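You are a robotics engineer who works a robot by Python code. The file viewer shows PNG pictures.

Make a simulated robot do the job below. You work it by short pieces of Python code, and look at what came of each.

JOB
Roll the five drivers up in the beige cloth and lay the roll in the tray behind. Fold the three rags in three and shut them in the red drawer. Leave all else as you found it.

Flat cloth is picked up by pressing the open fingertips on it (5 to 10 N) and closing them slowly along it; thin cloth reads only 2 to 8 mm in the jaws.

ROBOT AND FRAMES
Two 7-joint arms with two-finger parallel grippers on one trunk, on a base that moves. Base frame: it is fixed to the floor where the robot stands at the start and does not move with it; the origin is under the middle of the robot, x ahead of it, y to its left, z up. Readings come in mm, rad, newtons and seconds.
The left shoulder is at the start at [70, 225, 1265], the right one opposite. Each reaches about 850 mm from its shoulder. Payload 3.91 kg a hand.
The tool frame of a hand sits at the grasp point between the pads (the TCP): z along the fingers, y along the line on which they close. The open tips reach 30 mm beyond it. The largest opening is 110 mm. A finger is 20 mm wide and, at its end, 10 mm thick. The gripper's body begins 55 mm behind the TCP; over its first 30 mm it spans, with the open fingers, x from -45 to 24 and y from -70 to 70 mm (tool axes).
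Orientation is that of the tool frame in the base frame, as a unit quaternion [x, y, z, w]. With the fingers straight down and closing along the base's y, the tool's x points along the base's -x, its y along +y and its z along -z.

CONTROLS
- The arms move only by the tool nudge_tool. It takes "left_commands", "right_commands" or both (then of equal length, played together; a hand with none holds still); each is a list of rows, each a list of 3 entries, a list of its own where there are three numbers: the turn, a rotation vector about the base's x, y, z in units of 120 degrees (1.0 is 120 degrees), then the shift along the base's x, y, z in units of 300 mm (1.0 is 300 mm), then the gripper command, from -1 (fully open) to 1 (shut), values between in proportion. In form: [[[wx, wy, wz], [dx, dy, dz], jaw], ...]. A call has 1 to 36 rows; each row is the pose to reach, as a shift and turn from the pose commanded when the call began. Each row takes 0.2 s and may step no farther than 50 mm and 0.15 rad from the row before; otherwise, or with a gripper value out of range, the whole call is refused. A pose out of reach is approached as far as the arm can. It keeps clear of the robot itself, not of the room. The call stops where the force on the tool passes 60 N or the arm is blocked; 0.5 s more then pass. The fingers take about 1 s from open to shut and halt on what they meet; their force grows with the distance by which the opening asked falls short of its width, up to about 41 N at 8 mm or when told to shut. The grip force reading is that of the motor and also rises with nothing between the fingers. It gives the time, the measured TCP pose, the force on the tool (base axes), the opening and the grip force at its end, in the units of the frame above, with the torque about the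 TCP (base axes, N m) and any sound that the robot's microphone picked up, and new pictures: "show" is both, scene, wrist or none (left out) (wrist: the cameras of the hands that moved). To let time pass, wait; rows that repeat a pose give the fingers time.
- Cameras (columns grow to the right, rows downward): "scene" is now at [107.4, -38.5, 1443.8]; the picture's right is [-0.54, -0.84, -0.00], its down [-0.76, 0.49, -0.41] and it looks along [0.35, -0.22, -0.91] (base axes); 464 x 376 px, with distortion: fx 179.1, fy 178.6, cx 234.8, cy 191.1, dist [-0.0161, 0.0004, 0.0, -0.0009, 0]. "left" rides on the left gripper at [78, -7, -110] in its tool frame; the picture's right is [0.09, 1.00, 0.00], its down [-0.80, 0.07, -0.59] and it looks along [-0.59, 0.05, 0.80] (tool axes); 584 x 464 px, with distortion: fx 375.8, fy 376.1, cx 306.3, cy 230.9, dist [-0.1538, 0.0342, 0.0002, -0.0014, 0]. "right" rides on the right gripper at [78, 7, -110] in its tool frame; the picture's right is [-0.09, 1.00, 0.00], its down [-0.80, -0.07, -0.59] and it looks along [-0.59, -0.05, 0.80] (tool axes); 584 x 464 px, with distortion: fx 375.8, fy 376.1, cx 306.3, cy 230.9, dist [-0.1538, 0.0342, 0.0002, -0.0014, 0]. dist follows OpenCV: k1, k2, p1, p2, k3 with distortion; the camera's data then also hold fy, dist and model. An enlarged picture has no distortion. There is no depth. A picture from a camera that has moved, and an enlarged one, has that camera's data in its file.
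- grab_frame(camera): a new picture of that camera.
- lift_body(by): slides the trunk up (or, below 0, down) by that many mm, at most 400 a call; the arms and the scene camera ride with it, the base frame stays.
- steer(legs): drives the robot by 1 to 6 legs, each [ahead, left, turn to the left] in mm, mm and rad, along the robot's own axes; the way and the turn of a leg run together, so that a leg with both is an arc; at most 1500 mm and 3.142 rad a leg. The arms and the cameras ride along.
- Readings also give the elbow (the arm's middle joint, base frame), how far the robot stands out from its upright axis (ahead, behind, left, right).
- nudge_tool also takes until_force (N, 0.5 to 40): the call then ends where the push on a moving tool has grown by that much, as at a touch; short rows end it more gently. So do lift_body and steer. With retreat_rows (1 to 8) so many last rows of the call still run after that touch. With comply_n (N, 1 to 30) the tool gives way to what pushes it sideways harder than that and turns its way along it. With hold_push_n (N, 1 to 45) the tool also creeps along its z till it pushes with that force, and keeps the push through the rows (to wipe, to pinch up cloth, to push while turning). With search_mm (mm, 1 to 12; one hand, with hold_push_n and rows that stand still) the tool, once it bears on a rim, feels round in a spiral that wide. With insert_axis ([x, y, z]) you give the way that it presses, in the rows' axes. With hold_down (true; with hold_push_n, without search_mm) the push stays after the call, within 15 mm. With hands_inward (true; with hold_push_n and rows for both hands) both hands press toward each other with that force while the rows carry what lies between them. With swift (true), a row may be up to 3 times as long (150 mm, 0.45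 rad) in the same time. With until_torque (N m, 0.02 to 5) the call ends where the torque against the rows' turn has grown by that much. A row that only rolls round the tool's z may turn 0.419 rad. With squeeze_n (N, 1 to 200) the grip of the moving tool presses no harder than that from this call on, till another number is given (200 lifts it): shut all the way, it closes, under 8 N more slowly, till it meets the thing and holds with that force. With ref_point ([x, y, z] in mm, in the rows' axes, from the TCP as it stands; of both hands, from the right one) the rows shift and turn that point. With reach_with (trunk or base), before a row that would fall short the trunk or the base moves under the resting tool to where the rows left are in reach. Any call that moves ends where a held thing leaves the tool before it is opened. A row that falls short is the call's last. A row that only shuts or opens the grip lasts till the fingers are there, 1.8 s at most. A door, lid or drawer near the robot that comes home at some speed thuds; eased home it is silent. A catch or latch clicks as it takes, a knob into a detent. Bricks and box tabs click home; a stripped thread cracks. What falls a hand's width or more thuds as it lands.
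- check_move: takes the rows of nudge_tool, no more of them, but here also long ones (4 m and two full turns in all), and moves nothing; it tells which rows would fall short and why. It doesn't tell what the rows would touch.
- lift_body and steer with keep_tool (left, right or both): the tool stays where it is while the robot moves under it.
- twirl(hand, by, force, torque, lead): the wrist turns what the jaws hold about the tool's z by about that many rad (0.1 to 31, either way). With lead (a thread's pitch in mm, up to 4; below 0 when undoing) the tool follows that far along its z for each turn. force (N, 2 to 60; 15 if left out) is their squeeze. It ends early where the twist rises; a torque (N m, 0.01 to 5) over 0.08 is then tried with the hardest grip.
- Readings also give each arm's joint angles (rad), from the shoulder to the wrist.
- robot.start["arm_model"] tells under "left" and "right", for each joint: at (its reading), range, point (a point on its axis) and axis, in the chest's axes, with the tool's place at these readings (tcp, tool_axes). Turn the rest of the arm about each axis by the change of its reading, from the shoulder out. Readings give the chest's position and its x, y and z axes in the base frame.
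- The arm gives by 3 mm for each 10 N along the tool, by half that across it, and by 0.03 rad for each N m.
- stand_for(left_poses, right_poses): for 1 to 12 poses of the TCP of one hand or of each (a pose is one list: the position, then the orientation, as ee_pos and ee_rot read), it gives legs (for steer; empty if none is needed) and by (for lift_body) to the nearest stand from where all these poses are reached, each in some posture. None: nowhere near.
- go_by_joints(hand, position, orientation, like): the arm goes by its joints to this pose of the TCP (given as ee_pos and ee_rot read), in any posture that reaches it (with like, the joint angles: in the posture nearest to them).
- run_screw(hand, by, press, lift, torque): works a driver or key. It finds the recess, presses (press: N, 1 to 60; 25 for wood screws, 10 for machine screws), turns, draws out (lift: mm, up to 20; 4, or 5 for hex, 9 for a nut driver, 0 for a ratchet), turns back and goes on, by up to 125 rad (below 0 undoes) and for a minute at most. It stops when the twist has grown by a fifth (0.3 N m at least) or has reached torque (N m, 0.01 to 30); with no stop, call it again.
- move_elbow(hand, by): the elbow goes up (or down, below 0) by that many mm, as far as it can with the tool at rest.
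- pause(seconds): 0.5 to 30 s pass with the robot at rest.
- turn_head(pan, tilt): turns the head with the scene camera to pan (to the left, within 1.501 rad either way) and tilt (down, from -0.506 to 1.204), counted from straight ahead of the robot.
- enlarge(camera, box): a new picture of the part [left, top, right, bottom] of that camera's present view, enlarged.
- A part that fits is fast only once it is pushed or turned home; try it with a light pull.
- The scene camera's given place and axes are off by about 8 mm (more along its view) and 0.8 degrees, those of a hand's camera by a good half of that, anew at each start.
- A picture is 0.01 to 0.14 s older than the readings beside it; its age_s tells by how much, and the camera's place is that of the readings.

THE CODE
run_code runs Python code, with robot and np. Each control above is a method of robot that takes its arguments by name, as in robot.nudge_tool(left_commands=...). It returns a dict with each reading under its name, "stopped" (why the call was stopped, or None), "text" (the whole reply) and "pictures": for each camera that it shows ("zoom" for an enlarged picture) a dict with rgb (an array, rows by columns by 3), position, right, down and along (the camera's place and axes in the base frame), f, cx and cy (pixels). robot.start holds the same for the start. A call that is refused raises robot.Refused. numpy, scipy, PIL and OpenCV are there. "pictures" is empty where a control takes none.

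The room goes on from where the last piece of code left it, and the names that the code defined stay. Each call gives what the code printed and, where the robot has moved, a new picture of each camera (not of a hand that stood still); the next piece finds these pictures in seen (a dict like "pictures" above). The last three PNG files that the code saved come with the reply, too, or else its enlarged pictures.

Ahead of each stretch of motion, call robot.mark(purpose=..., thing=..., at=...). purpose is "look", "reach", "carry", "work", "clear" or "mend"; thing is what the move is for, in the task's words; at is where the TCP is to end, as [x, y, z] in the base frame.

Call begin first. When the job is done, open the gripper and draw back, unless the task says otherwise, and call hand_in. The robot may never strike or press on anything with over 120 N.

Request:
begin()

```text
The code runs in /workdir/runs/start0.
time_s: 0.0
left_ee_pos: [371.6, -54.4, 909.6]
left_ee_rot: [0.0, 1.0, 0.001, 0.0]
left_ft_force: [0.0, 0.0, 0.0]
left_wrist_torque: [0.0, 0.0, 0.0]
left_gripper_width: 110.0
left_finger_force: 0.1
left_joint angles: [0.126, -0.115, -0.74, 1.817, 0.0, -1.986, 0.747]
left_elbow: [122.0, 177.0, 973.0]
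right_ee_pos: [282.8, -425.8, 833.4]
right_ee_rot: [-0.001, 1.0, 0.0, -0.002]
right_ft_force: [0.0, 0.0, 0.0]
right_wrist_torque: [0.0, 0.0, 0.0]
right_gripper_width: 110.0
right_finger_force: 0.1
right_joint angles: [-0.705, 1.189, 0.328, 1.965, -1.297, -0.426, 1.71]
right_elbow: [16.0, -506.0, 1172.0]
trunk travel left (down, up): [-760.0, 180.0]
robot x, y, heading: [-3.2, -2.9, -0.004]
stands out: [420.0, 260.0, 280.0, 580.0]
chest position: [2.8, -2.9, 1265.1]
chest axes: [[1.0, 0.0, -0.0022], [0.0, 1.0, 0.0023], [0.0022, -0.0023, 1.0]]
head pan, tilt: [-0.574, 1.141]
at 0 s; pictures: scene, right, left
```

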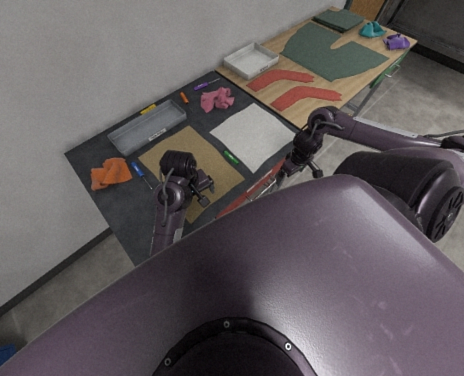

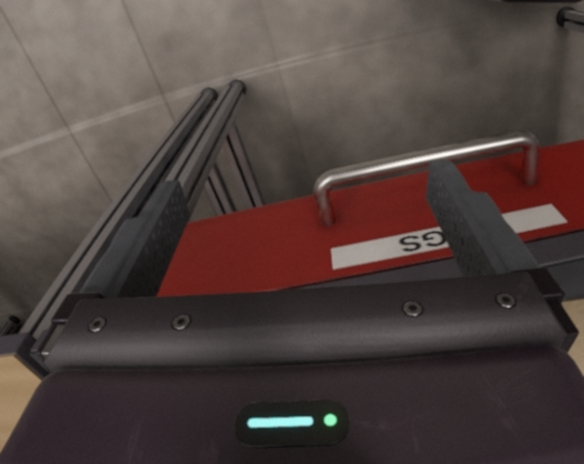

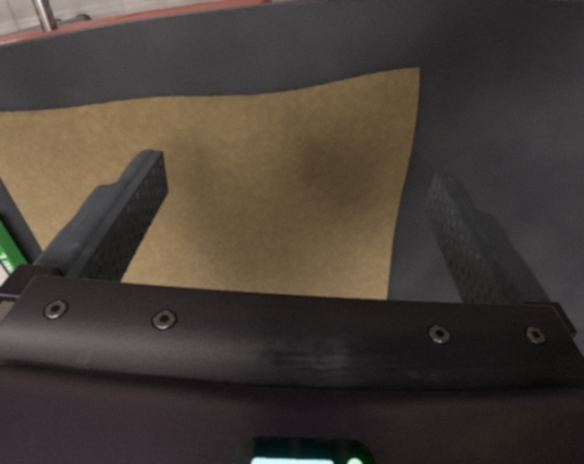

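```python
import numpy as np, cv2
from PIL import Image
print(robot.start.keys())
print(robot.start['arm_model'])
sc=robot.start['pictures']['scene']
print({k:v for k,v in sc.items() if k!='rgb'})
r=robot.enlarge(camera='scene',box=[60,60,320,260])
print({k:v for k,v in r['pictures']['zoom'].items() if k!='rgb'})
print(r['pictures']['zoom']['rgb'].shape)
r=robot.enlarge(camera='scene',box=[80,90,200,200])
r=robot.enlarge(camera='scene',box=[170,70,310,190])
```

```text
dict_keys(['stopped', 'text', 'time_s', 'left_ee_pos', 'left_ee_rot', 'left_ft_force', 'left_wrist_torque', 'left_gripper_width', 'left_finger_force', 'left_joint angles', 'left_elbow', 'right_ee_pos', 'right_ee_rot', 'right_ft_force', 'right_wrist_torque', 'right_gripper_width', 'right_finger_force', 'right_joint angles', 'right_elbow', 'trunk travel left (down, up)', 'robot x, y, heading', 'stands out', 'chest position', 'chest axes', 'head pan, tilt', 'pictures', 'arm_model'])
{'left': {'at': [0.12584, -0.11554, -0.7395, 1.81759, -0.00035, -1.98618, 0.747], 'range': [[-1.15192, 2.96706], [-0.40143, 2.56563], [-2.56563, 2.56563], [0.03491, 2.51327], [-1.46608, 1.46608], [-2.00713, 2.00713], [-3.00197, 3.00197]], 'point': [[67.2, 157.9, 0.0], [67.2, 227.9, -0.2], [78.6, 217.3, -88.8], [119.7, 179.3, -292.2], [316.6, -3.0, -194.0], [366.8, -49.5, -163.4], [367.0, -49.7, -218.4]], 'axis': [[0.0, -1.0, 0.0023], [0.9918, 0.0003, 0.1277], [-0.1269, 0.1177, 0.9849], [-0.6793, -0.7338, 0.0002], [-0.2996, 0.2776, 0.9128], [-0.6795, -0.7336, 0.0], [-0.0039, 0.0036, 1.0]], 'slides': [False, False, False, False, False, False, False], 'tcp': [367.6, -50.2, -353.4], 'tool_axes': [[-1.0, 0.0001, -0.0039], [0.0001, 1.0, -0.0036], [0.0039, -0.0036, -1.0]]}, 'right': {'at': [-0.70581, 1.18892, 0.3283, 1.96507, -1.29678,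 -0.42516, 1.70972], 'range': [[-1.15192, 2.96706], [-0.40143, 2.56563], [-2.56563, 2.56563], [0.03491, 2.51327], [-1.46608, 1.46608], [-2.00713, 2.00713], [-3.00197, 3.00197]], 'point': [[67.2, -152.1, 0.7], [67.2, -222.1, 0.9], [45.5, -305.6, -24.5], [13.2, -503.1, -91.4], [283.0, -451.3, -169.8], [278.7, -421.1, -238.2], [278.8, -421.3, -293.2]], 'axis': [[0.0, -1.0, 0.0023], [-0.7625, 0.0015, 0.647], [-0.2411, -0.9286, -0.282], [0.3225, -0.3507, 0.8792], [0.129, -0.9039, -0.4079], [0.99, 0.1409, 0.0009], [0.0016, -0.0048, -1.0]], 'slides': [False, False, False, False, False, False, False], 'tcp': [279.0, -422.0, -428.2], 'tool_axes': [[-1.0, -0.0024, -0.0015], [-0.0024, 1.0, -0.0048], [0.0016, -0.0048, -1.0]]}}
{'position': array([ 107.4,  -38.5, 1443.8]), 'right': array([-5.432e-01, -8.396e-01, -7.000e-04]), 'down': array([-0.7642,  0.4948, -0.4138]), 'along': array([ 0.3478, -0.2242, -0.9104]), 'f': 179.1, 'cx': 234.8, 'cy': 191.1, 'fy': 178.6, 'dist': array([-0.0161,  0.0004,  0.    , -0.0009,  0.    ]), 'model': 'radial', 'age_s': 0.036}
{'position': array([ 107.4,  -38.5, 1443.8]), 'right': array([-5.432e-01, -8.396e-01, -7.000e-04]), 'down': array([-0.7642,  0.4948, -0.4138]), 'along': array([ 0.3478, -0.2242, -0.9104]), 'f': 313.5, 'cx': 312.5, 'cy': 246.2, 'age_s': 0.036}
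(380, 464, 3)
at 0 s; pictures: 002_zoom.png, 003_zoom.png, 004_zoom.png
```

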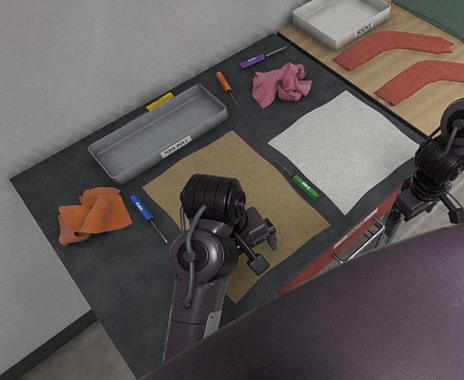

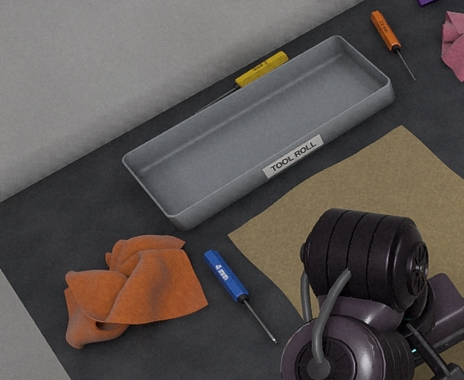

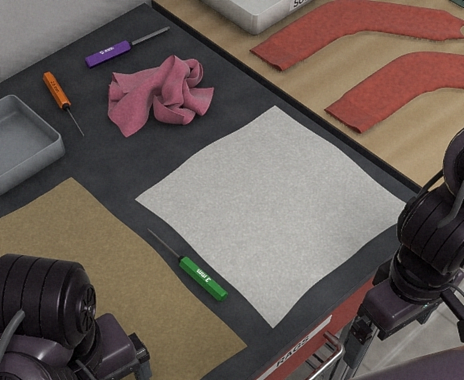

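```python
import pickle, os
from scipy.spatial.transform import Rotation as Rot
def ray(p,u,v):
    if 'dist' in p and p['dist'] is not None:
        K=np.array([[p['f'],0,p['cx']],[0,p.get('fy',p['f']),p['cy']],[0,0,1]])
        xy=cv2.undistortPointsIter(np.array([[[u,v]]],float),K,np.array(p['dist'],float),None,None,(3,50,1e-9))[0,0]
    else:
        xy=np.array([(u-p['cx'])/p['f'],(v-p['cy'])/p.get('fy',p['f'])])
    d=np.array(p['along'])+xy[0]*np.array(p['right'])+xy[1]*np.array(p['down'])
    return np.array(p['position'],float),d/np.linalg.norm(d)
def onz(p,u,v,z):
    o,d=ray(p,u,v); return o+d*(z-o[2])/d[2]
def proj(p,P):
    P=np.atleast_2d(np.array(P,float))-np.array(p['position'])
    z=P@np.array(p['along']); x=P@np.array(p['right'])/z; y=P@np.array(p['down'])/z
    if 'dist' in p and p['dist'] is not None:
        k1,k2,p1,p2,k3=p['dist']; r2=x*x+y*y; f=1+k1*r2+k2*r2*r2+k3*r2**3
        x,y=x*f+2*p1*x*y+p2*(r2+2*x*x), y*f+p1*(r2+2*y*y)+2*p2*x*y
    return np.stack([p['cx']+p['f']*x,p['cy']+p.get('fy',p['f'])*y],1)
def tri(obs):
    A=np.zeros((3,3));b=np.zeros(3)
    for p,u,v in obs:
        o,d=ray(p,u,v);M=np.eye(3)-np.outer(d,d);A+=M;b+=M@o
    X=np.linalg.solve(A,b)
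    return X,[np.round(np.linalg.norm(np.cross(X-ray(p,u,v)[0],ray(p,u,v)[1])),1) for p,u,v in obs]
np.set_printoptions(precision=1,suppress=True,linewidth=150)
S0=robot.start['pictures']
robot.mark(purpose='look',thing='the table with the drivers, cloth and rags',at=[371.6,-54.4,909.6])
r=robot.turn_head(pan=-0.15,tilt=0.95)
print(r['text'])
S1=r['pictures']['scene']
print({k:v for k,v in S1.items() if k!='rgb'})
```

```text
time_s: 1.3
left_ee_pos: [371.7, -54.9, 910.0]
left_ee_rot: [0.0, 1.0, 0.001, -0.001]
left_ft_force: [-0.3, 0.8, -0.5]
left_wrist_torque: [-0.16, 0.0, 0.0]
left_gripper_width: 110.0
left_finger_force: 0.1
left_joint angles: [0.127, -0.117, -0.74, 1.815, 0.0, -1.988, 0.747]
left_elbow: [122.0, 176.0, 973.0]
right_ee_pos: [283.0, -426.2, 833.4]
right_ee_rot: [-0.001, 1.0, 0.0, -0.002]
right_ft_force: [0.1, 0.0, 0.0]
right_wrist_torque: [0.01, 0.02, 0.0]
right_gripper_width: 110.0
right_finger_force: 0.0
right_joint angles: [-0.703, 1.19, 0.326, 1.963, -1.297, -0.422, 1.709]
right_elbow: [16.0, -506.0, 1173.0]
trunk travel left (down, up): [-760.0, 180.0]
robot x, y, heading: [-3.2, -2.9, -0.004]
stands out: [420.0, 260.0, 280.0, 580.0]
chest position: [2.8, -2.9, 1265.1]
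chest axes: [[1.0, 0.0, -0.0022], [0.0, 1.0, 0.0023], [0.0022, -0.0023, 1.0]]
head pan, tilt: [-0.15, 0.949]
{'position': array([ 131.1,  -15.2, 1457.6]), 'right': array([-0.1, -1. , -0. ]), 'down': array([-0.8,  0.1, -0.6]), 'along': array([ 0.6, -0.1, -0.8]), 'f': 179.1, 'cx': 234.8, 'cy': 191.1, 'fy': 178.6, 'dist': array([-0.,  0.,  0., -0.,  0.]), 'model': 'radial', 'age_s': 0.043}
at 1 s; pictures: scene
```

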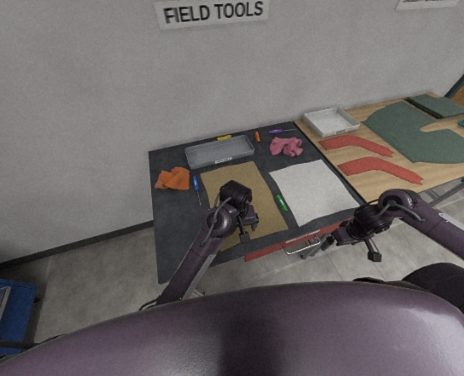

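```python
def zoom(cam,box,name=None,scale=2):
    p=robot.enlarge(camera=cam,box=box)['pictures']['zoom']
    if name:
        im=Image.fromarray(p['rgb'].astype(np.uint8))
        im=im.resize((im.width*scale,im.height*scale),Image.LANCZOS); im.save(name)
    return p
Z1=zoom('scene',[140,110,380,290],'z1.png')
Z2=zoom('scene',[145,125,265,225],'z2.png')
Z3=zoom('scene',[240,180,360,280],'z3.png')
print(Z1['rgb'].shape,Z2['rgb'].shape)
L0=robot.grab_frame(camera='left')['pictures']['left']
R0=robot.grab_frame(camera='right')['pictures']['right']
np.set_printoptions(precision=3)
for p in (L0,R0,S1): print({k:v for k,v in p.items() if k!='rgb'})
np.set_printoptions(precision=1)
```

```text
(380, 464, 3) (380, 464, 3)
{'position': array([ 293.1,  -62.6, 1020. ]), 'right': array([-0.087,  0.996,  0.002]), 'down': array([0.802, 0.069, 0.593]), 'along': array([ 0.591,  0.053, -0.805]), 'f': 375.8, 'cx': 306.3, 'cy': 230.9, 'fy': 376.1, 'dist': array([-0.154,  0.034,  0.   , -0.001,  0.   ]), 'model': 'radial', 'age_s': 0.056}
{'position': array([ 206.3, -419.4,  943.2]), 'right': array([0.086, 0.996, 0.   ]), 'down': array([ 0.803, -0.07 ,  0.591]), 'along': array([ 0.589, -0.051, -0.807]), 'f': 375.8, 'cx': 306.3, 'cy': 230.9, 'fy': 376.1, 'dist': array([-0.154,  0.034,  0.   , -0.001,  0.   ]), 'model': 'radial', 'age_s': 0.043}
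{'position': array([ 131.1,  -15.2, 1457.6]), 'right': array([-0.15 , -0.989, -0.002]), 'down': array([-0.806,  0.123, -0.579]), 'along': array([ 0.573, -0.085, -0.815]), 'f': 179.1, 'cx': 234.8, 'cy': 191.1, 'fy': 178.6, 'dist': array([-0.016,  0.   ,  0.   , -0.001,  0.   ]), 'model': 'radial', 'age_s': 0.043}
at 1 s; pictures: z1.png, z2.png, z3.png
```

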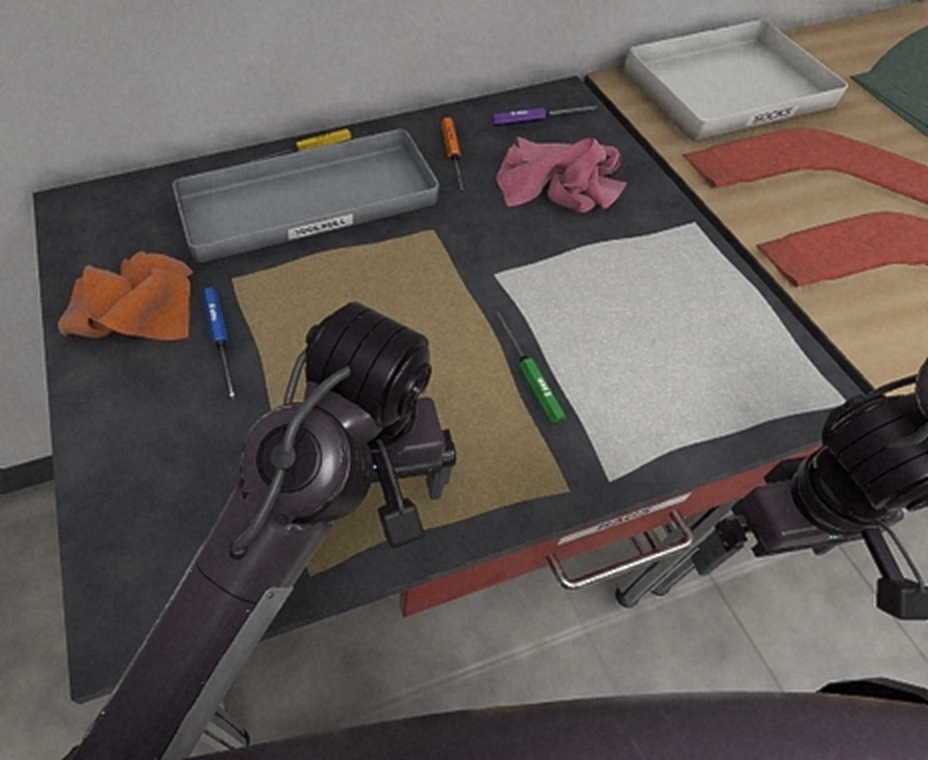

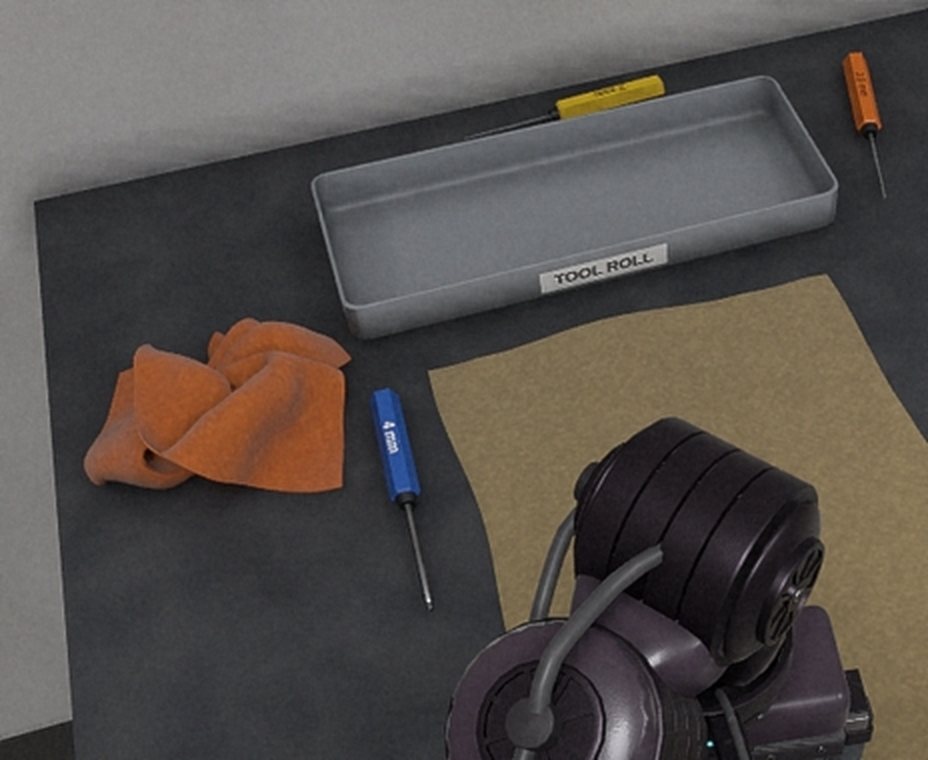

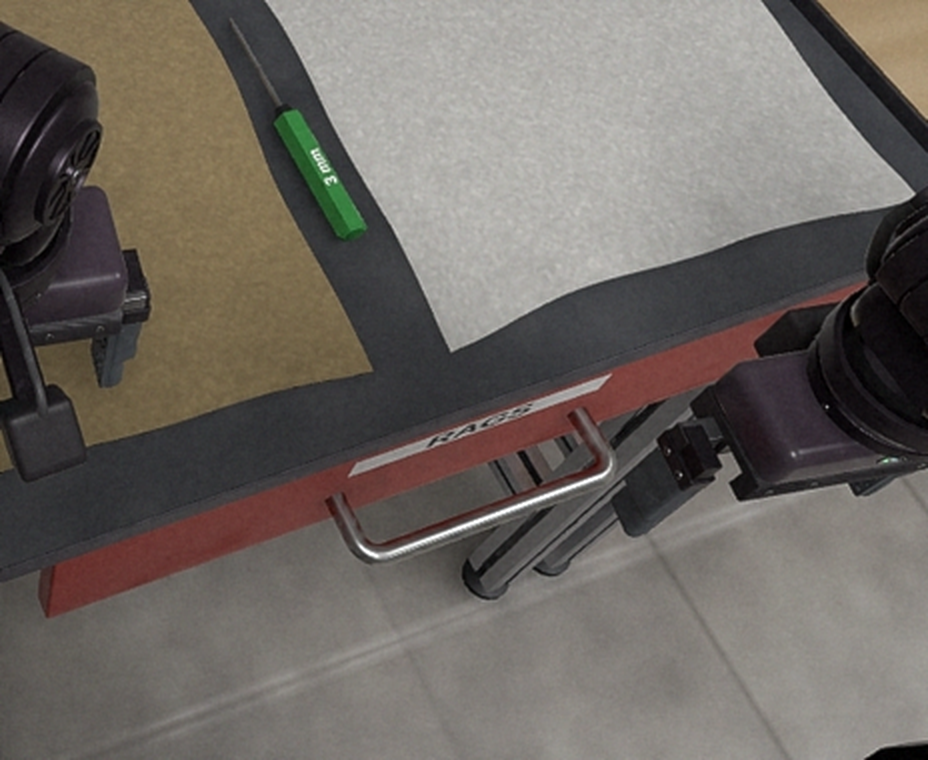

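```python
print('cloth corner',tri([(L0,419,68),(Z1,309/2,575/2)]))
# handle bases
print('handle left base',tri([(R0,530,183),(Z3,334/2,498/2)]))
print('handle right base',tri([(R0,327,224),(Z3,577/2,413/2)]))
print('handle left bend',tri([(R0,528,141),(Z3,368/2,553/2)]))
print('handle right bend',tri([(R0,322,185),(Z3,609/2,470/2)]))
print('label L top',tri([(R0,567,221),(Z3,357/2,463/2)]))
print('label R top',tri([(R0,333,269),(Z3,612/2,374/2)]))
```

```text
cloth corner (array([335.8,   7.9, 795.6]), [np.float64(1.0), np.float64(1.0)])
handle left base (array([ 349.7, -257.5,  700.2]), [np.float64(2.9), np.float64(2.9)])
handle right base (array([ 376.9, -416.5,  698.3]), [np.float64(2.7), np.float64(2.7)])
handle left bend (array([ 316.5, -266.7,  698.2]), [np.float64(1.6), np.float64(1.6)])
handle right bend (array([ 340.5, -418.7,  700.6]), [np.float64(2.1), np.float64(2.1)])
label L top (array([ 349.5, -258. ,  753.8]), [np.float64(1.6), np.float64(1.6)])
label R top (array([ 376.6, -415.3,  753.5]), [np.float64(1.5), np.float64(1.5)])
at 1 s; pictures: none, as the robot has not moved
```

```python
from PIL import ImageDraw
def ortho(ps,z,xr,yr,res=1.0,ang=0.0,name=None,grid=50,org=(0,0)):
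    # image up = +x', left = +y' ; frame turned by ang about z at org
    xs=np.arange(xr[1],xr[0],-res); ys=np.arange(yr[1],yr[0],-res)
    X,Y=np.meshgrid(xs,ys,indexing='ij')
    c,s=np.cos(ang),np.sin(ang)
    P=np.stack([org[0]+c*X-s*Y,org[1]+s*X+c*Y,np.full_like(X,z)],-1).reshape(-1,3)
    out=np.zeros(X.shape+(3,),np.uint8)
    for p in ps:
        uv=proj(p,P).reshape(X.shape+(2,)).astype(np.float32)
        D=(P-np.array(p['position'])); dz=D@np.array(p['along'])
        rr=np.hypot(D@np.array(p['right']),D@np.array(p['down']))/np.maximum(dz,1e-6)
        h,w=p['rgb'].shape[:2]
        m=(uv[...,0]>=1)&(uv[...,0]<w-2)&(uv[...,1]>=1)&(uv[...,1]<h-2)&(dz.reshape(X.shape)>0)&(rr.reshape(X.shape)<2.0)
        im=cv2.remap(p['rgb'].astype(np.uint8),uv[...,0],uv[...,1],cv2.INTER_CUBIC)
        out[m]=im[m]
    I=Image.fromarray(out); d=ImageDraw.Draw(I,'RGBA')
    if grid:
        for x in range(int(np.ceil(xr[0]/grid))*grid,int(xr[1])+1,grid):
            v=(xr[1]-x)/res; d.line([(0,v),(I.width,v)],fill=(0,255,255,60)); d.text((2,v-11),str(x),fill=(255,255,0,255))
        for y in range(int(np.ceil(yr[0]/grid))*grid,int(yr[1])+1,grid):
            u=(yr[1]-y)/res; d.line([(u,0),(u,I.height)],fill=(0,255,255,60)); d.text((u+2,2),str(y),fill=(255,255,0,255))
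    if name: I.save(name)
    return out
def tiles(P3,n=(3,3),margin=4):
    full=robot.grab_frame(camera='scene')['pictures']['scene']
    uv=proj(full,P3); x0,y0=np.maximum(uv.min(0),0); x1,y1=np.minimum(uv.max(0),[463,375])
    ps=[full]
    for i in range(n[0]):
        for j in range(n[1]):
            b=[x0+(x1-x0)*i/n[0]-margin,y0+(y1-y0)*j/n[1]-margin,x0+(x1-x0)*(i+1)/n[0]+margin,y0+(y1-y0)*(j+1)/n[1]+margin]
            b=[int(max(b[0],0)),int(max(b[1],0)),int(min(b[2],464)),int(min(b[3],376))]
            ps.append(robot.enlarge(camera='scene',box=b)['pictures']['zoom'])
    return ps
T1=tiles([[250,350,785],[950,350,785],[1050,-600,785],[350,-600,785]],(3,3))
ortho(T1,785,(200,1100),(-650,400),1.0,name='top.png');
```

```text
at 1 s; pictures: top.png
```

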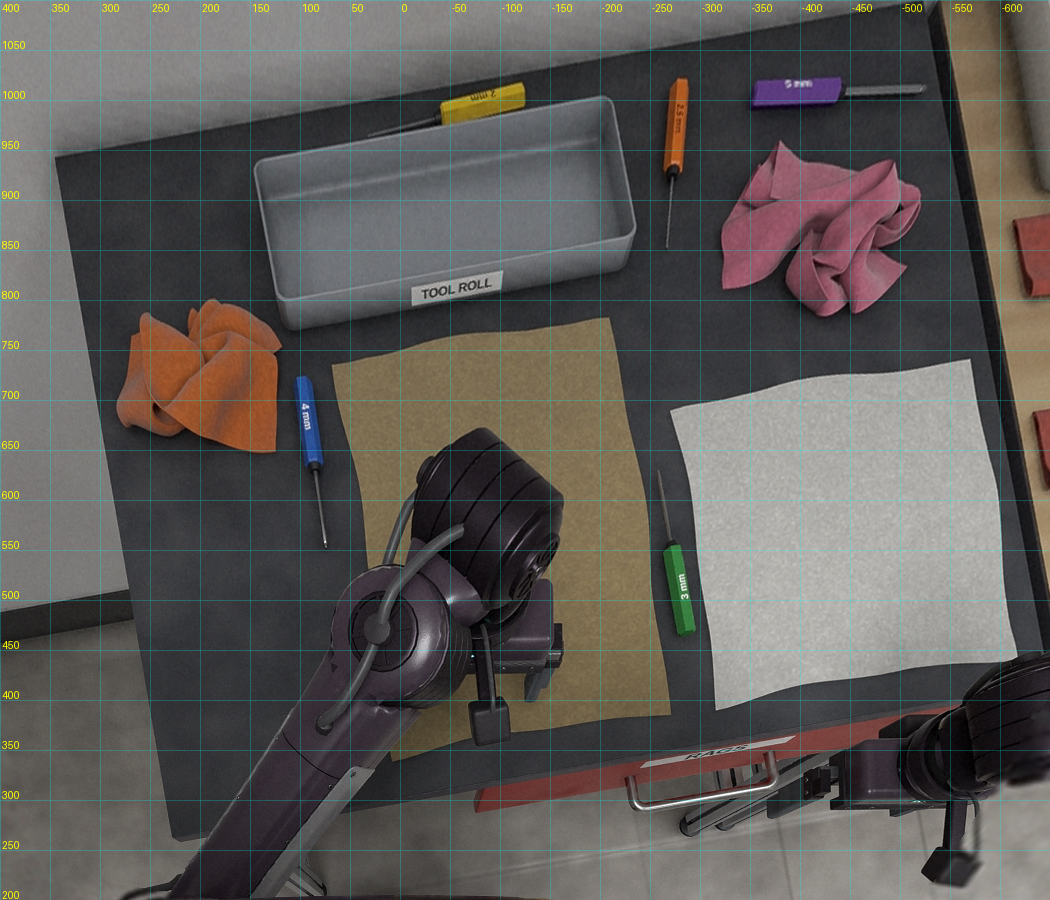

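```python
ANG=np.radians(9.7)
RT=Rot.from_euler('z',ANG).as_matrix()
def B(u,v,z): return RT@np.array([u,v,z],float)
def Tt(p): return RT.T@np.array(p,float)
ortho(T1,785,(200,1050),(-750,300),1.0,ang=ANG,name='top.png');
print(Tt(onz(R0,520,2,0)),Tt(onz(R0,520,2,100)),Tt(onz(R0,520,2,300)))
print(onz(R0,520,2,0),onz(R0,520,2,100),onz(R0,520,2,300))
Zy=zoom('scene',[200,122,270,160],'z1.png')
Zp=zoom('scene',[250,120,315,170],'z2.png')
print([m for m in dir(robot) if not m.startswith('_')])
```

```text
[288.3  27.1   0. ] [271.8 -23.3 100. ] [ 238.8 -124.1  300. ]
[279.6  75.2   0. ] [271.8  22.8 100. ] [256.3 -82.1 300. ]
['Refused', 'start']
at 1 s; pictures: top.png, z1.png, z2.png
```

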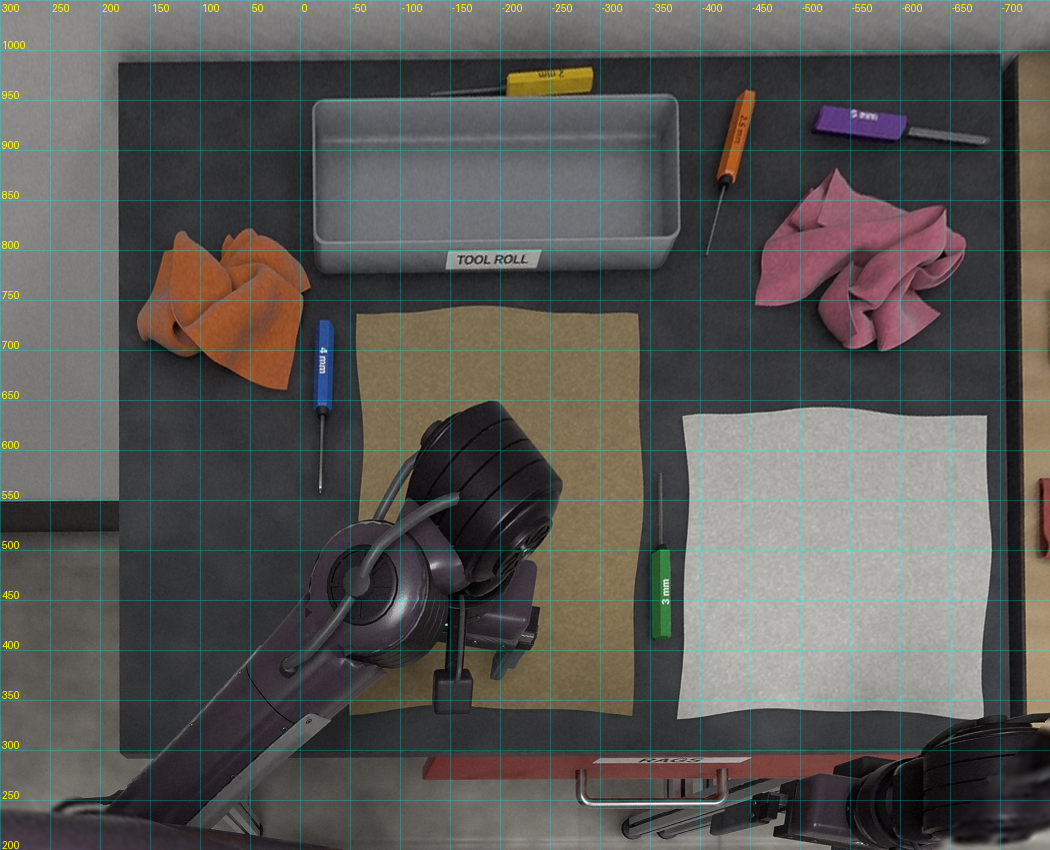

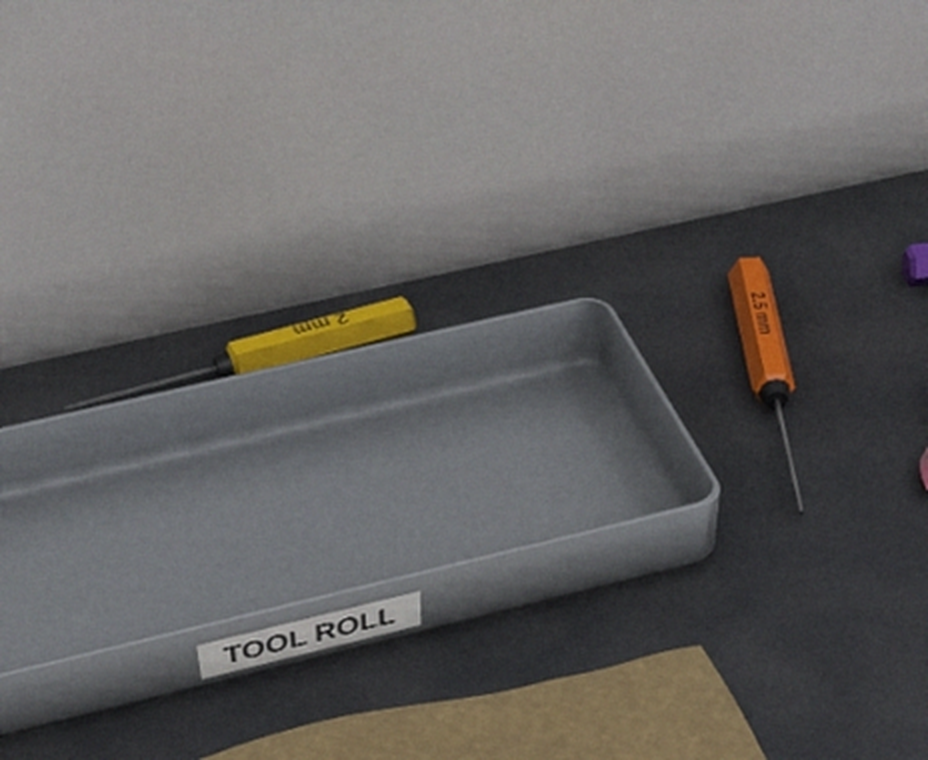

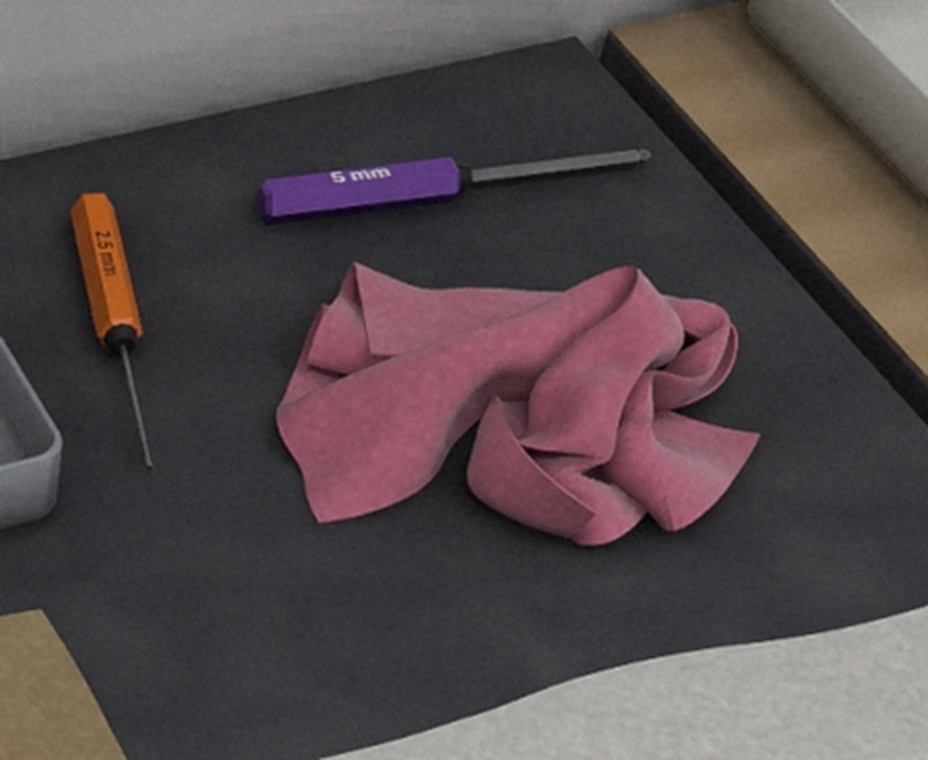

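```python
def Rtool(yaw=0.0,tiltv=0.0,tiltu=0.0):
    """tool down; yaw about vertical from table axes (0: closing along v, camera toward robot);
    tiltv>0: fingers point forward (+u); tiltu>0: fingers point left (+v). degrees"""
    R0_=np.array([[-1,0,0],[0,1,0],[0,0,-1.]])
    return RT@Rot.from_euler('x',tiltu,degrees=True).as_matrix()@Rot.from_euler('y',-tiltv,degrees=True).as_matrix()@Rot.from_euler('z',yaw,degrees=True).as_matrix()@R0_
def pose(p,R): return list(map(float,p))+list(map(float,Rot.from_matrix(R).as_quat()))
for tv in (20,30,40):
  for yaw in (90,-90):
    r=robot.stand_for(right_poses=[pose(B(950,-245,815),Rtool(yaw,tv))])
    print(tv,yaw,r['text'])
r=robot.check_move(right_commands=[[[0,0,0],[(100-283)/300,426/300,0],-1]])
print(r['text']); print(r.keys())
```

```text
20 90 legs: [[300.0, -150.0, 0.0], [0.0, 0.0, 0.524]]
by: -100.0
20 -90 legs: [[300.0, -150.0, 0.0], [0.0, 0.0, 0.524]]
by: -100.0
30 90 legs: [[300.0, -150.0, 0.0], [0.0, 0.0, 0.262]]
by: -200.0
30 -90 legs: [[300.0, -150.0, 0.0], [0.0, 0.0, 0.262]]
by: -200.0
40 90 legs: [[300.0, -150.0, 0.0], [0.0, 0.0, 0.262]]
by: -200.0
40 -90 legs: [[300.0, -150.0, 0.0], [0.0, 0.0, 0.262]]
by: -200.0
right hand would fall short: row 1 (row 1: joint 5, 7 at its end (1 is at the shoulder); short by 164.0 mm and 0.017 rad; another posture of the arm reaches the last pose; with reach_with the robot looks for a place from which the rows are in reach)
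dict_keys(['stopped', 'text', 'right hand would fall short', 'pictures'])
at 1 s; pictures: scene
```

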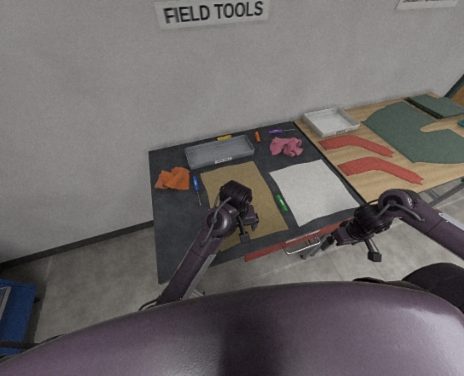

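```python
AM=robot.start['arm_model']
def fk_chest(h,q):
    m=AM[h]; R=np.eye(3); t=np.zeros(3); pts=[];axs=[]
    for i in range(7):
        a=np.array(m['axis'][i]);a=a/np.linalg.norm(a); p=np.array(m['point'][i])
        pts.append(R@p+t); axs.append(R@a)
        Ri=Rot.from_rotvec(a*(q[i]-m['at'][i])).as_matrix()
        t=R@(p-Ri@p)+t; R=R@Ri
    Ta=np.array(m['tool_axes']).T
    return R@np.array(m['tcp'])+t, R@Ta, np.array(pts),np.array(axs)
def ik_chest(h,p,R,q0,it=150,pull=0.02):
    rg=np.array(AM[h]['range']); q=np.array(q0,float); mid=rg.mean(1); half=(rg[:,1]-rg[:,0])/2
    for k in range(it):
        pp,RR,pts,axs=fk_chest(h,q)
        e=np.r_[(p-pp)/300,Rot.from_matrix(R@RR.T).as_rotvec()]
        J=np.vstack([np.cross(axs,pp-pts).T/300,axs.T])
        if np.linalg.norm(e)<1e-3 and k>10: break
        W=np.ones(7)
        for _ in range(2):
            Jw=J*W; Ji=Jw.T@np.linalg.inv(Jw@Jw.T+1e-3*np.eye(6))
            dq=Ji@e+ (np.eye(7)-Ji@Jw)@(-pull*W*((q-mid)/half)**3*5)
            hit=((q+dq<rg[:,0]+0.02)&(dq<0))|((q+dq>rg[:,1]-0.02)&(dq>0))
            if not hit.any(): break
            W=W*(~hit)
        dq=dq*min(1,0.3/max(abs(dq).max(),1e-9))
        q=np.clip(q+dq,rg[:,0]+0.01,rg[:,1]-0.01)
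    pp,RR,pts,axs=fk_chest(h,q)
    return q,np.linalg.norm(p-pp),np.linalg.norm(Rot.from_matrix(R@RR.T).as_rotvec()),pts
def reach(h,pT,R,stand,seeds=None):
    # stand=(u,v,heading rel table deg, chest z)
    Rc=RT@Rot.from_euler('z',stand[2],degrees=True).as_matrix(); c=B(stand[0]+6,stand[1],stand[3])
    best=None
    for s in (seeds or [[0.3,0.6,-0.3,1.5,0,-1.2,0],[0.3,0.6,0.3,1.5,0,-1.2,0],[0.5,1.2,0,1.5,1,-1,1],[0.5,1.2,0,1.5,-1,1,-1],[0.5,1.2,0,1.5,-1,-1,1],[0.5,1.2,0,1.5,1,1,-1]]):
        q,e,a,pts=ik_chest(h,Rc.T@(B(*pT)-c),Rc.T@R,s)
        sc=e+300*a
        if best is None or sc<best[0]-0.5: best=(sc,q,Tt(c+Rc@pts[3]))
        if sc<1.5: break
    return best
for h in('left','right'):
    print(h,fk_chest(h,[0,0,0,0,0,0,0])[0],'\n',fk_chest(h,[0,0,0,0,0,0,0])[1],'\n',fk_chest(h,[0,0,0,0,0,0,0])[2],'\n',fk_chest(h,[0,0,0,0,0,0,0])[3])
Zb=zoom('right',[380,0,584,120],'z1.png')
```

```text
left [  69.1  225.8 -850.2] 
 [[-1.  0.  0.]
 [ 0.  1. -0.]
 [-0. -0. -1.]] 
 [[  67.2  157.9    0. ]
 [  67.2  227.9   -0.2]
 [  67.4  227.7  -90.2]
 [  87.8  227.2 -300.1]
 [  68.5  226.5 -585.2]
 [  68.6  226.3 -660.2]
 [  68.7  226.1 -715.2]] 
 [[ 0. -1.  0.]
 [ 1.  0.  0.]
 [-0.  0.  1.]
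 [-0. -1.  0.]
 [ 1. -0.  0.]
 [-0. -1.  0.]
 [-0.  0.  1.]]
right [  69.1 -224.  -849. ] 
 [[-1.  0.  0.]
 [ 0.  1. -0.]
 [-0. -0. -1.]] 
 [[  67.2 -152.1    0.7]
 [  67.2 -222.1    0.9]
 [  67.4 -222.3  -89. ]
 [  87.9 -222.8 -299.1]
 [  68.5 -223.4 -584.1]
 [  68.6 -223.5 -659. ]
 [  68.8 -223.6 -714. ]] 
 [[ 0. -1.  0.]
 [-1.  0. -0.]
 [ 0. -0. -1.]
 [ 0. -1.  0.]
 [-1.  0. -0.]
 [ 0. -1.  0.]
 [ 0. -0. -1.]]
at 1 s; pictures: z1.png
```

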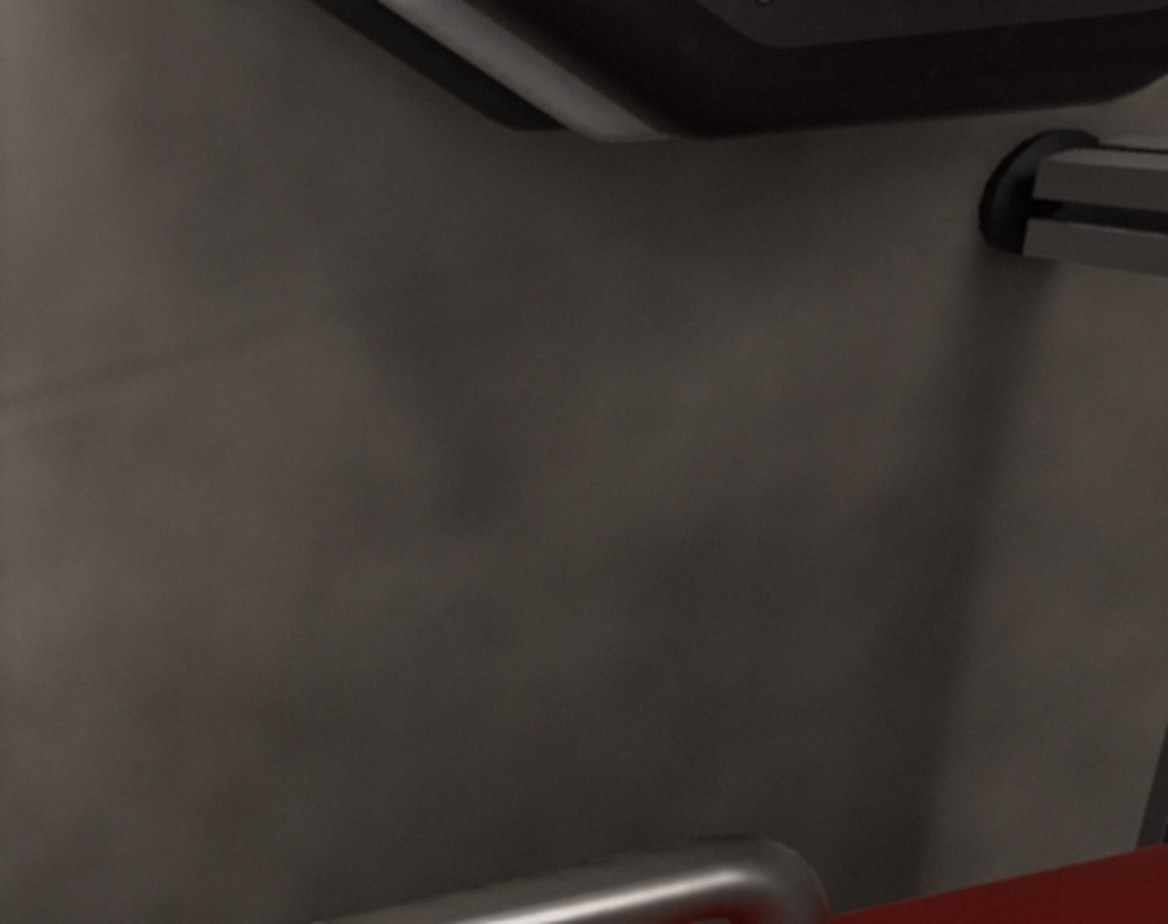

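```python
ST=dict(r0=None)
CUR={}
def upd(r):
    for h in('left','right'):
        if h+'_ee_pos' in r:
            CUR[h]=(np.array(r[h+'_ee_pos'],float),Rot.from_quat(r[h+'_ee_rot']).as_matrix())
            CUR[h+'q']=np.array(r[h+'_joint angles'])
    ST['last']=r
upd(robot.start)
def row(h,p,R,jaw,base=None):
    p0,R0_=base or CUR[h]
    return [list(map(float,Rot.from_matrix(R@R0_.T).as_rotvec()/np.radians(120))),list(map(float,(np.array(p)-p0)/300)),float(jaw)]
Rd=np.diag([-1,1,-1.])
for z in (500,600,700,800):
  for x in (200,120,60,0,-60):
    Rr=Rot.from_euler('y',30,degrees=True).as_matrix()@Rd
    r=robot.check_move(left_commands=[row('left',[300,100,z+30],Rr,-1),row('left',[x,0,z],Rr,-1)])
    print(z,x,r['text'][:260])
```

```text
500 200 left hand would fall short: row 1, 2 (row 1: the arm would meet the robot's body; short by 19.0 mm and 0.017 rad; the last pose is in reach with the trunk moved by -100.0 mm; with reach_with the robot looks for a place from which the rows are in reach)
500 120 left hand would fall short: row 1, 2 (row 1: the arm would meet the robot's body; short by 19.0 mm and 0.017 rad; the last pose is in reach with the trunk moved by -50.0 mm; with reach_with the robot looks for a place from which the rows are in reach)
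500 60 left hand would fall short: row 1, 2 (row 1: the arm would meet the robot's body; short by 19.0 mm and 0.017 rad; the last pose is in reach with the trunk moved by -50.0 mm; with reach_with the robot looks for a place from which the rows are in reach)
500 0 left hand would fall short: row 1 (row 1: the arm would meet the robot's body; short by 19.0 mm and 0.017 rad; the last pose is in reach with the trunk moved by -50.0 mm; with reach_with the robot looks for a place from which the rows are in reach)
500 -60 left hand would fall short: row 1, 2 (row 1: the arm would meet the robot's body; short by 19.0 mm and 0.017 rad; no clear posture reaches the last pose from here; it does with the base -71.0 mm ahead and 71.0 to the left and the trunk moved by -150.0; with re
600 200 left hand would fall short: row 2 (row 2: the arm would meet the robot's body; short by 66.0 mm and 0.0 rad; another posture of the arm reaches the last pose; with reach_with the robot looks for a place from which the rows are in reach)
600 120 every row is in reach
600 60 every row is in reach
600 0 every row is in reach
600 -60 left hand would fall short: row 2 (row 2: the arm would meet the robot's body; short by 34.0 mm and 0.0 rad; no clear posture reaches the last pose from here; it does with the base -71.0 mm ahead and 71.0 to the left; with reach_with the robot looks for a plac
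700 200 left hand would fall short: row 1, 2 (row 1: the arm would meet the robot's body; short by 136.0 mm and 0.279 rad; another posture of the arm reaches the last pose; with reach_with the robot looks for a place from which the rows are in reach)
700 120 left hand would fall short: row 1, 2 (row 1: the arm would meet the robot's body; short by 136.0 mm and 0.279 rad; another posture of the arm reaches the last pose; with reach_with the robot looks for a place from which the rows are in reach)
700 60 left hand would fall short: row 1, 2 (row 1: the arm would meet the robot's body; short by 136.0 mm and 0.279 rad; another posture of the arm reaches the last pose; with reach_with the robot looks for a place from which the rows are in reach)
700 0 left hand would fall short: row 1, 2 (row 1: the arm would meet the robot's body; short by 136.0 mm and 0.279 rad; another posture of the arm reaches the last pose; with reach_with the robot looks for a place from which the rows are in reach)
700 -60 left hand would fall short: row 1, 2 (row 1: the arm would meet the robot's body; short by 136.0 mm and 0.279 rad; no clear posture reaches the last pose from here; it does with the base -71.0 mm ahead and 71.0 to the left; with reach_with the robot looks for 
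800 200 left hand would fall short: row 1, 2 (row 1: joint 6 at its end (1 is at the shoulder); short by 164.0 mm and 0.471 rad; another posture of the arm reaches the last pose; with reach_with the robot looks for a place from which the rows are in reach)
800 120 left hand would fall short: row 1, 2 (row 1: joint 6 at its end (1 is at the shoulder); short by 164.0 mm and 0.471 rad; another posture of the arm reaches the last pose; with reach_with the robot looks for a place from which the rows are in reach)
800 60 left hand would fall short: row 1, 2 (row 1: joint 6 at its end (1 is at the shoulder); short by 164.0 mm and 0.471 rad; another posture of the arm reaches the last pose; with reach_with the robot looks for a place from which the rows are in reach)
800 0 left hand would fall short: row 1, 2 (row 1: joint 6 at its end (1 is at the shoulder); short by 164.0 mm and 0.471 rad; another posture of the arm reaches the last pose; with reach_with the robot looks for a place from which the rows are in reach)
800 -60 left hand would fall short: row 1, 2 (row 1: joint 6 at its end (1 is at the shoulder); short by 164.0 mm and 0.471 rad; no clear posture reaches the last pose from here; it does with the base -71.0 mm ahead and 71.0 to the left; with reach_with the robot look
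at 1 s; pictures: scene
```

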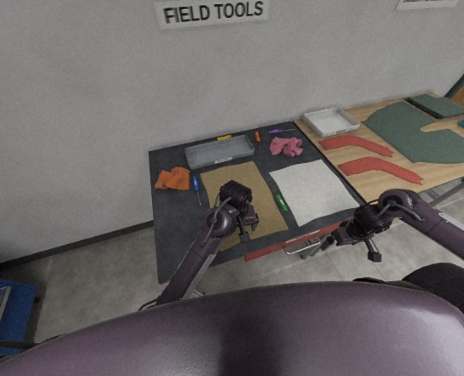

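```python
from scipy.spatial.transform import Slerp
JAW={'left':110.,'right':110.}
def jw(w): return float(np.clip(1-2*w/110.,-1,1))
def plan(h,wps,step=42.,astep=0.125,rounding=30.,ease=True):
    """wps: list of (pT(table frame), R or None, width or None) -> dense path & cost"""
    p0,R0_=CUR[h]; P=[p0];Rs=[R0_];W=[JAW[h]]
    for w in wps:
        P.append(B(*w[0]) if w[0] is not None else P[-1]); Rs.append(w[1] if len(w)>1 and w[1] is not None else Rs[-1]); W.append(w[2] if len(w)>2 and w[2] is not None else W[-1])
    pp=[P[0]];qq=[Rot.from_matrix(Rs[0])];ww=[W[0]];cc=[0.]
    for i in range(len(P)-1):
        dv=Rot.from_matrix(Rs[i+1]@Rs[i].T).as_rotvec()
        c=max(np.linalg.norm(P[i+1]-P[i])/step,np.linalg.norm(dv)/astep,1e-3)
        n=max(int(np.ceil(c*20)),1)
        for k in range(1,n+1):
            t=k/n; pp.append(P[i]+(P[i+1]-P[i])*t); qq.append(Rot.from_rotvec(dv*t)*Rot.from_matrix(Rs[i])); ww.append(W[i]+(W[i+1]-W[i])*t); cc.append(cc[-1]+c/n)
    pp=np.array(pp)
    k=int(rounding/step*20)
    if k>0 and len(P)>2:
        sm=pp.copy()
        for i in range(len(pp)):
            kk=min(k,i,len(pp)-1-i); sm[i]=pp[i-kk:i+kk+1].mean(0)
        pp=sm
    return dict(p=pp,R=Rot.concatenate(qq),w=np.array(ww),c=np.array(cc))
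def sample(pl,n,ease=True):
    t=np.arange(1,n+1)/n
    if ease and n>=3:
        v=np.ones(n); v[0]=0.55; v[-1]=0.45; t=np.cumsum(v)/v.sum()
    c=np.clip(t*pl['c'][-1],0,pl['c'][-1]); sl=Slerp(pl['c'],pl['R'])
    return [(np.array([np.interp(x,pl['c'],pl['p'][:,j]) for j in range(3)]),sl(x).as_matrix(),float(np.interp(x,pl['c'],pl['w']))) for x in c]
def report(r,hs=('left','right')):
    s='t=%.1f stopped=%s'%(r.get('time_s',0),r.get('stopped'))
    for h in hs:
        if h+'_ee_pos' in r:
            s+='\n %s T=%s F=%s w=%.1f gf=%.1f q=%s'%(h,Tt(r[h+'_ee_pos']),Tt(r[h+'_ft_force']),r[h+'_gripper_width'],r[h+'_finger_force'],np.array2string(np.array(r[h+'_joint angles']),precision=2))
    known=('time_s','left_','right_','trunk travel','robot x','stands out','chest','head pan')
    for l in r['text'].split('\n'):
        if not l.startswith(known): s+='\n  | '+l
    print(s)
def build(left=None,right=None,hold=0,nmin=1,ease=True,**kw):
    pls={h:plan(h,w,**kw) for h,w in(('left',left),('right',right)) if w}
    n=max(max(int(np.ceil(pl['c'][-1]+(1 if ease and pl['c'][-1]>1.5 else 0))) for pl in pls.values()),nmin)
    S={h:sample(pl,n,ease) for h,pl in pls.items()}
    for h in S: S[h]+= [S[h][-1]]*hold
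    return S
def run(S,check=True,dry=False,quiet=False,**opt):
    n=len(next(iter(S.values())))
    if check or dry:
        k=max(1,int(np.ceil(n/36)))
        c=robot.check_move(**{h+'_commands':[row(h,p,R,jw(w)) for p,R,w in S[h][::-1][::k][::-1]] for h in S})
        if dry or 'every row is in reach' not in c['text']:
            print('CHECK n=%d:'%n,c['text'])
            if dry: return c
            raise RuntimeError('not in reach')
    i=0
    while i<n:
        j=min(n,i+36)
        r=robot.nudge_tool(**{h+'_commands':[row(h,p,R,jw(w)) for p,R,w in S[h][i:j]] for h in S},**opt)
        old={h:CUR[h] for h in('left','right')}
        upd(r)
        for h in('left','right'):
            if h in S:
                p,R,w=S[h][j-1]; JAW[h]=w
                if not r['stopped'] and 'hold_push_n' not in opt and 'comply_n' not in opt and np.linalg.norm(p-CUR[h][0])<8: CUR[h]=(p,R)
            elif np.linalg.norm(old[h][0]-CUR[h][0])<8: CUR[h]=old[h]
        if r['stopped']: break
        i=j
    if not quiet: report(r,list(S))
    return r
def go(left=None,right=None,hold=0,nmin=1,ease=True,step=42.,astep=0.125,rounding=30.,**opt):
    return run(build(left,right,hold,nmin,ease,step=step,astep=astep,rounding=rounding),**opt)
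def mark(purpose,thing,pT): robot.mark(purpose=purpose,thing=thing,at=[float(x) for x in B(*pT)])
def cam(c): return robot.grab_frame(camera=c)['pictures'][c]
def save(p,name,scale=2):
    im=Image.fromarray(p['rgb'].astype(np.uint8)); im.resize((int(im.width*scale),int(im.height*scale)),Image.LANCZOS).save(name)
print(Tt(CUR['right'][0]),Tt(CUR['left'][0]))
mark('reach','the green driver',(430,-360,900))
r=go(right=[((230,-460,870),None,None),((430,-360,900),Rtool(0),45)])
R1=cam('right'); save(R1,'z1.png')
```

```text
[ 207.  -467.4  833.4] [ 357.1 -116.2  909.6]
t=4.1 stopped=None
 right T=[ 429.4 -359.2  901.4] F=[ 0.1 -0.3 -0.9] w=44.8 gf=0.0 q=[-1.13  2.47  0.55  1.73 -0.8   0.23  2.37]
  | right joints allow a turn about the tool's z of: [0.524, -5.411]
at 4 s; pictures: scene, right, z1.png
```

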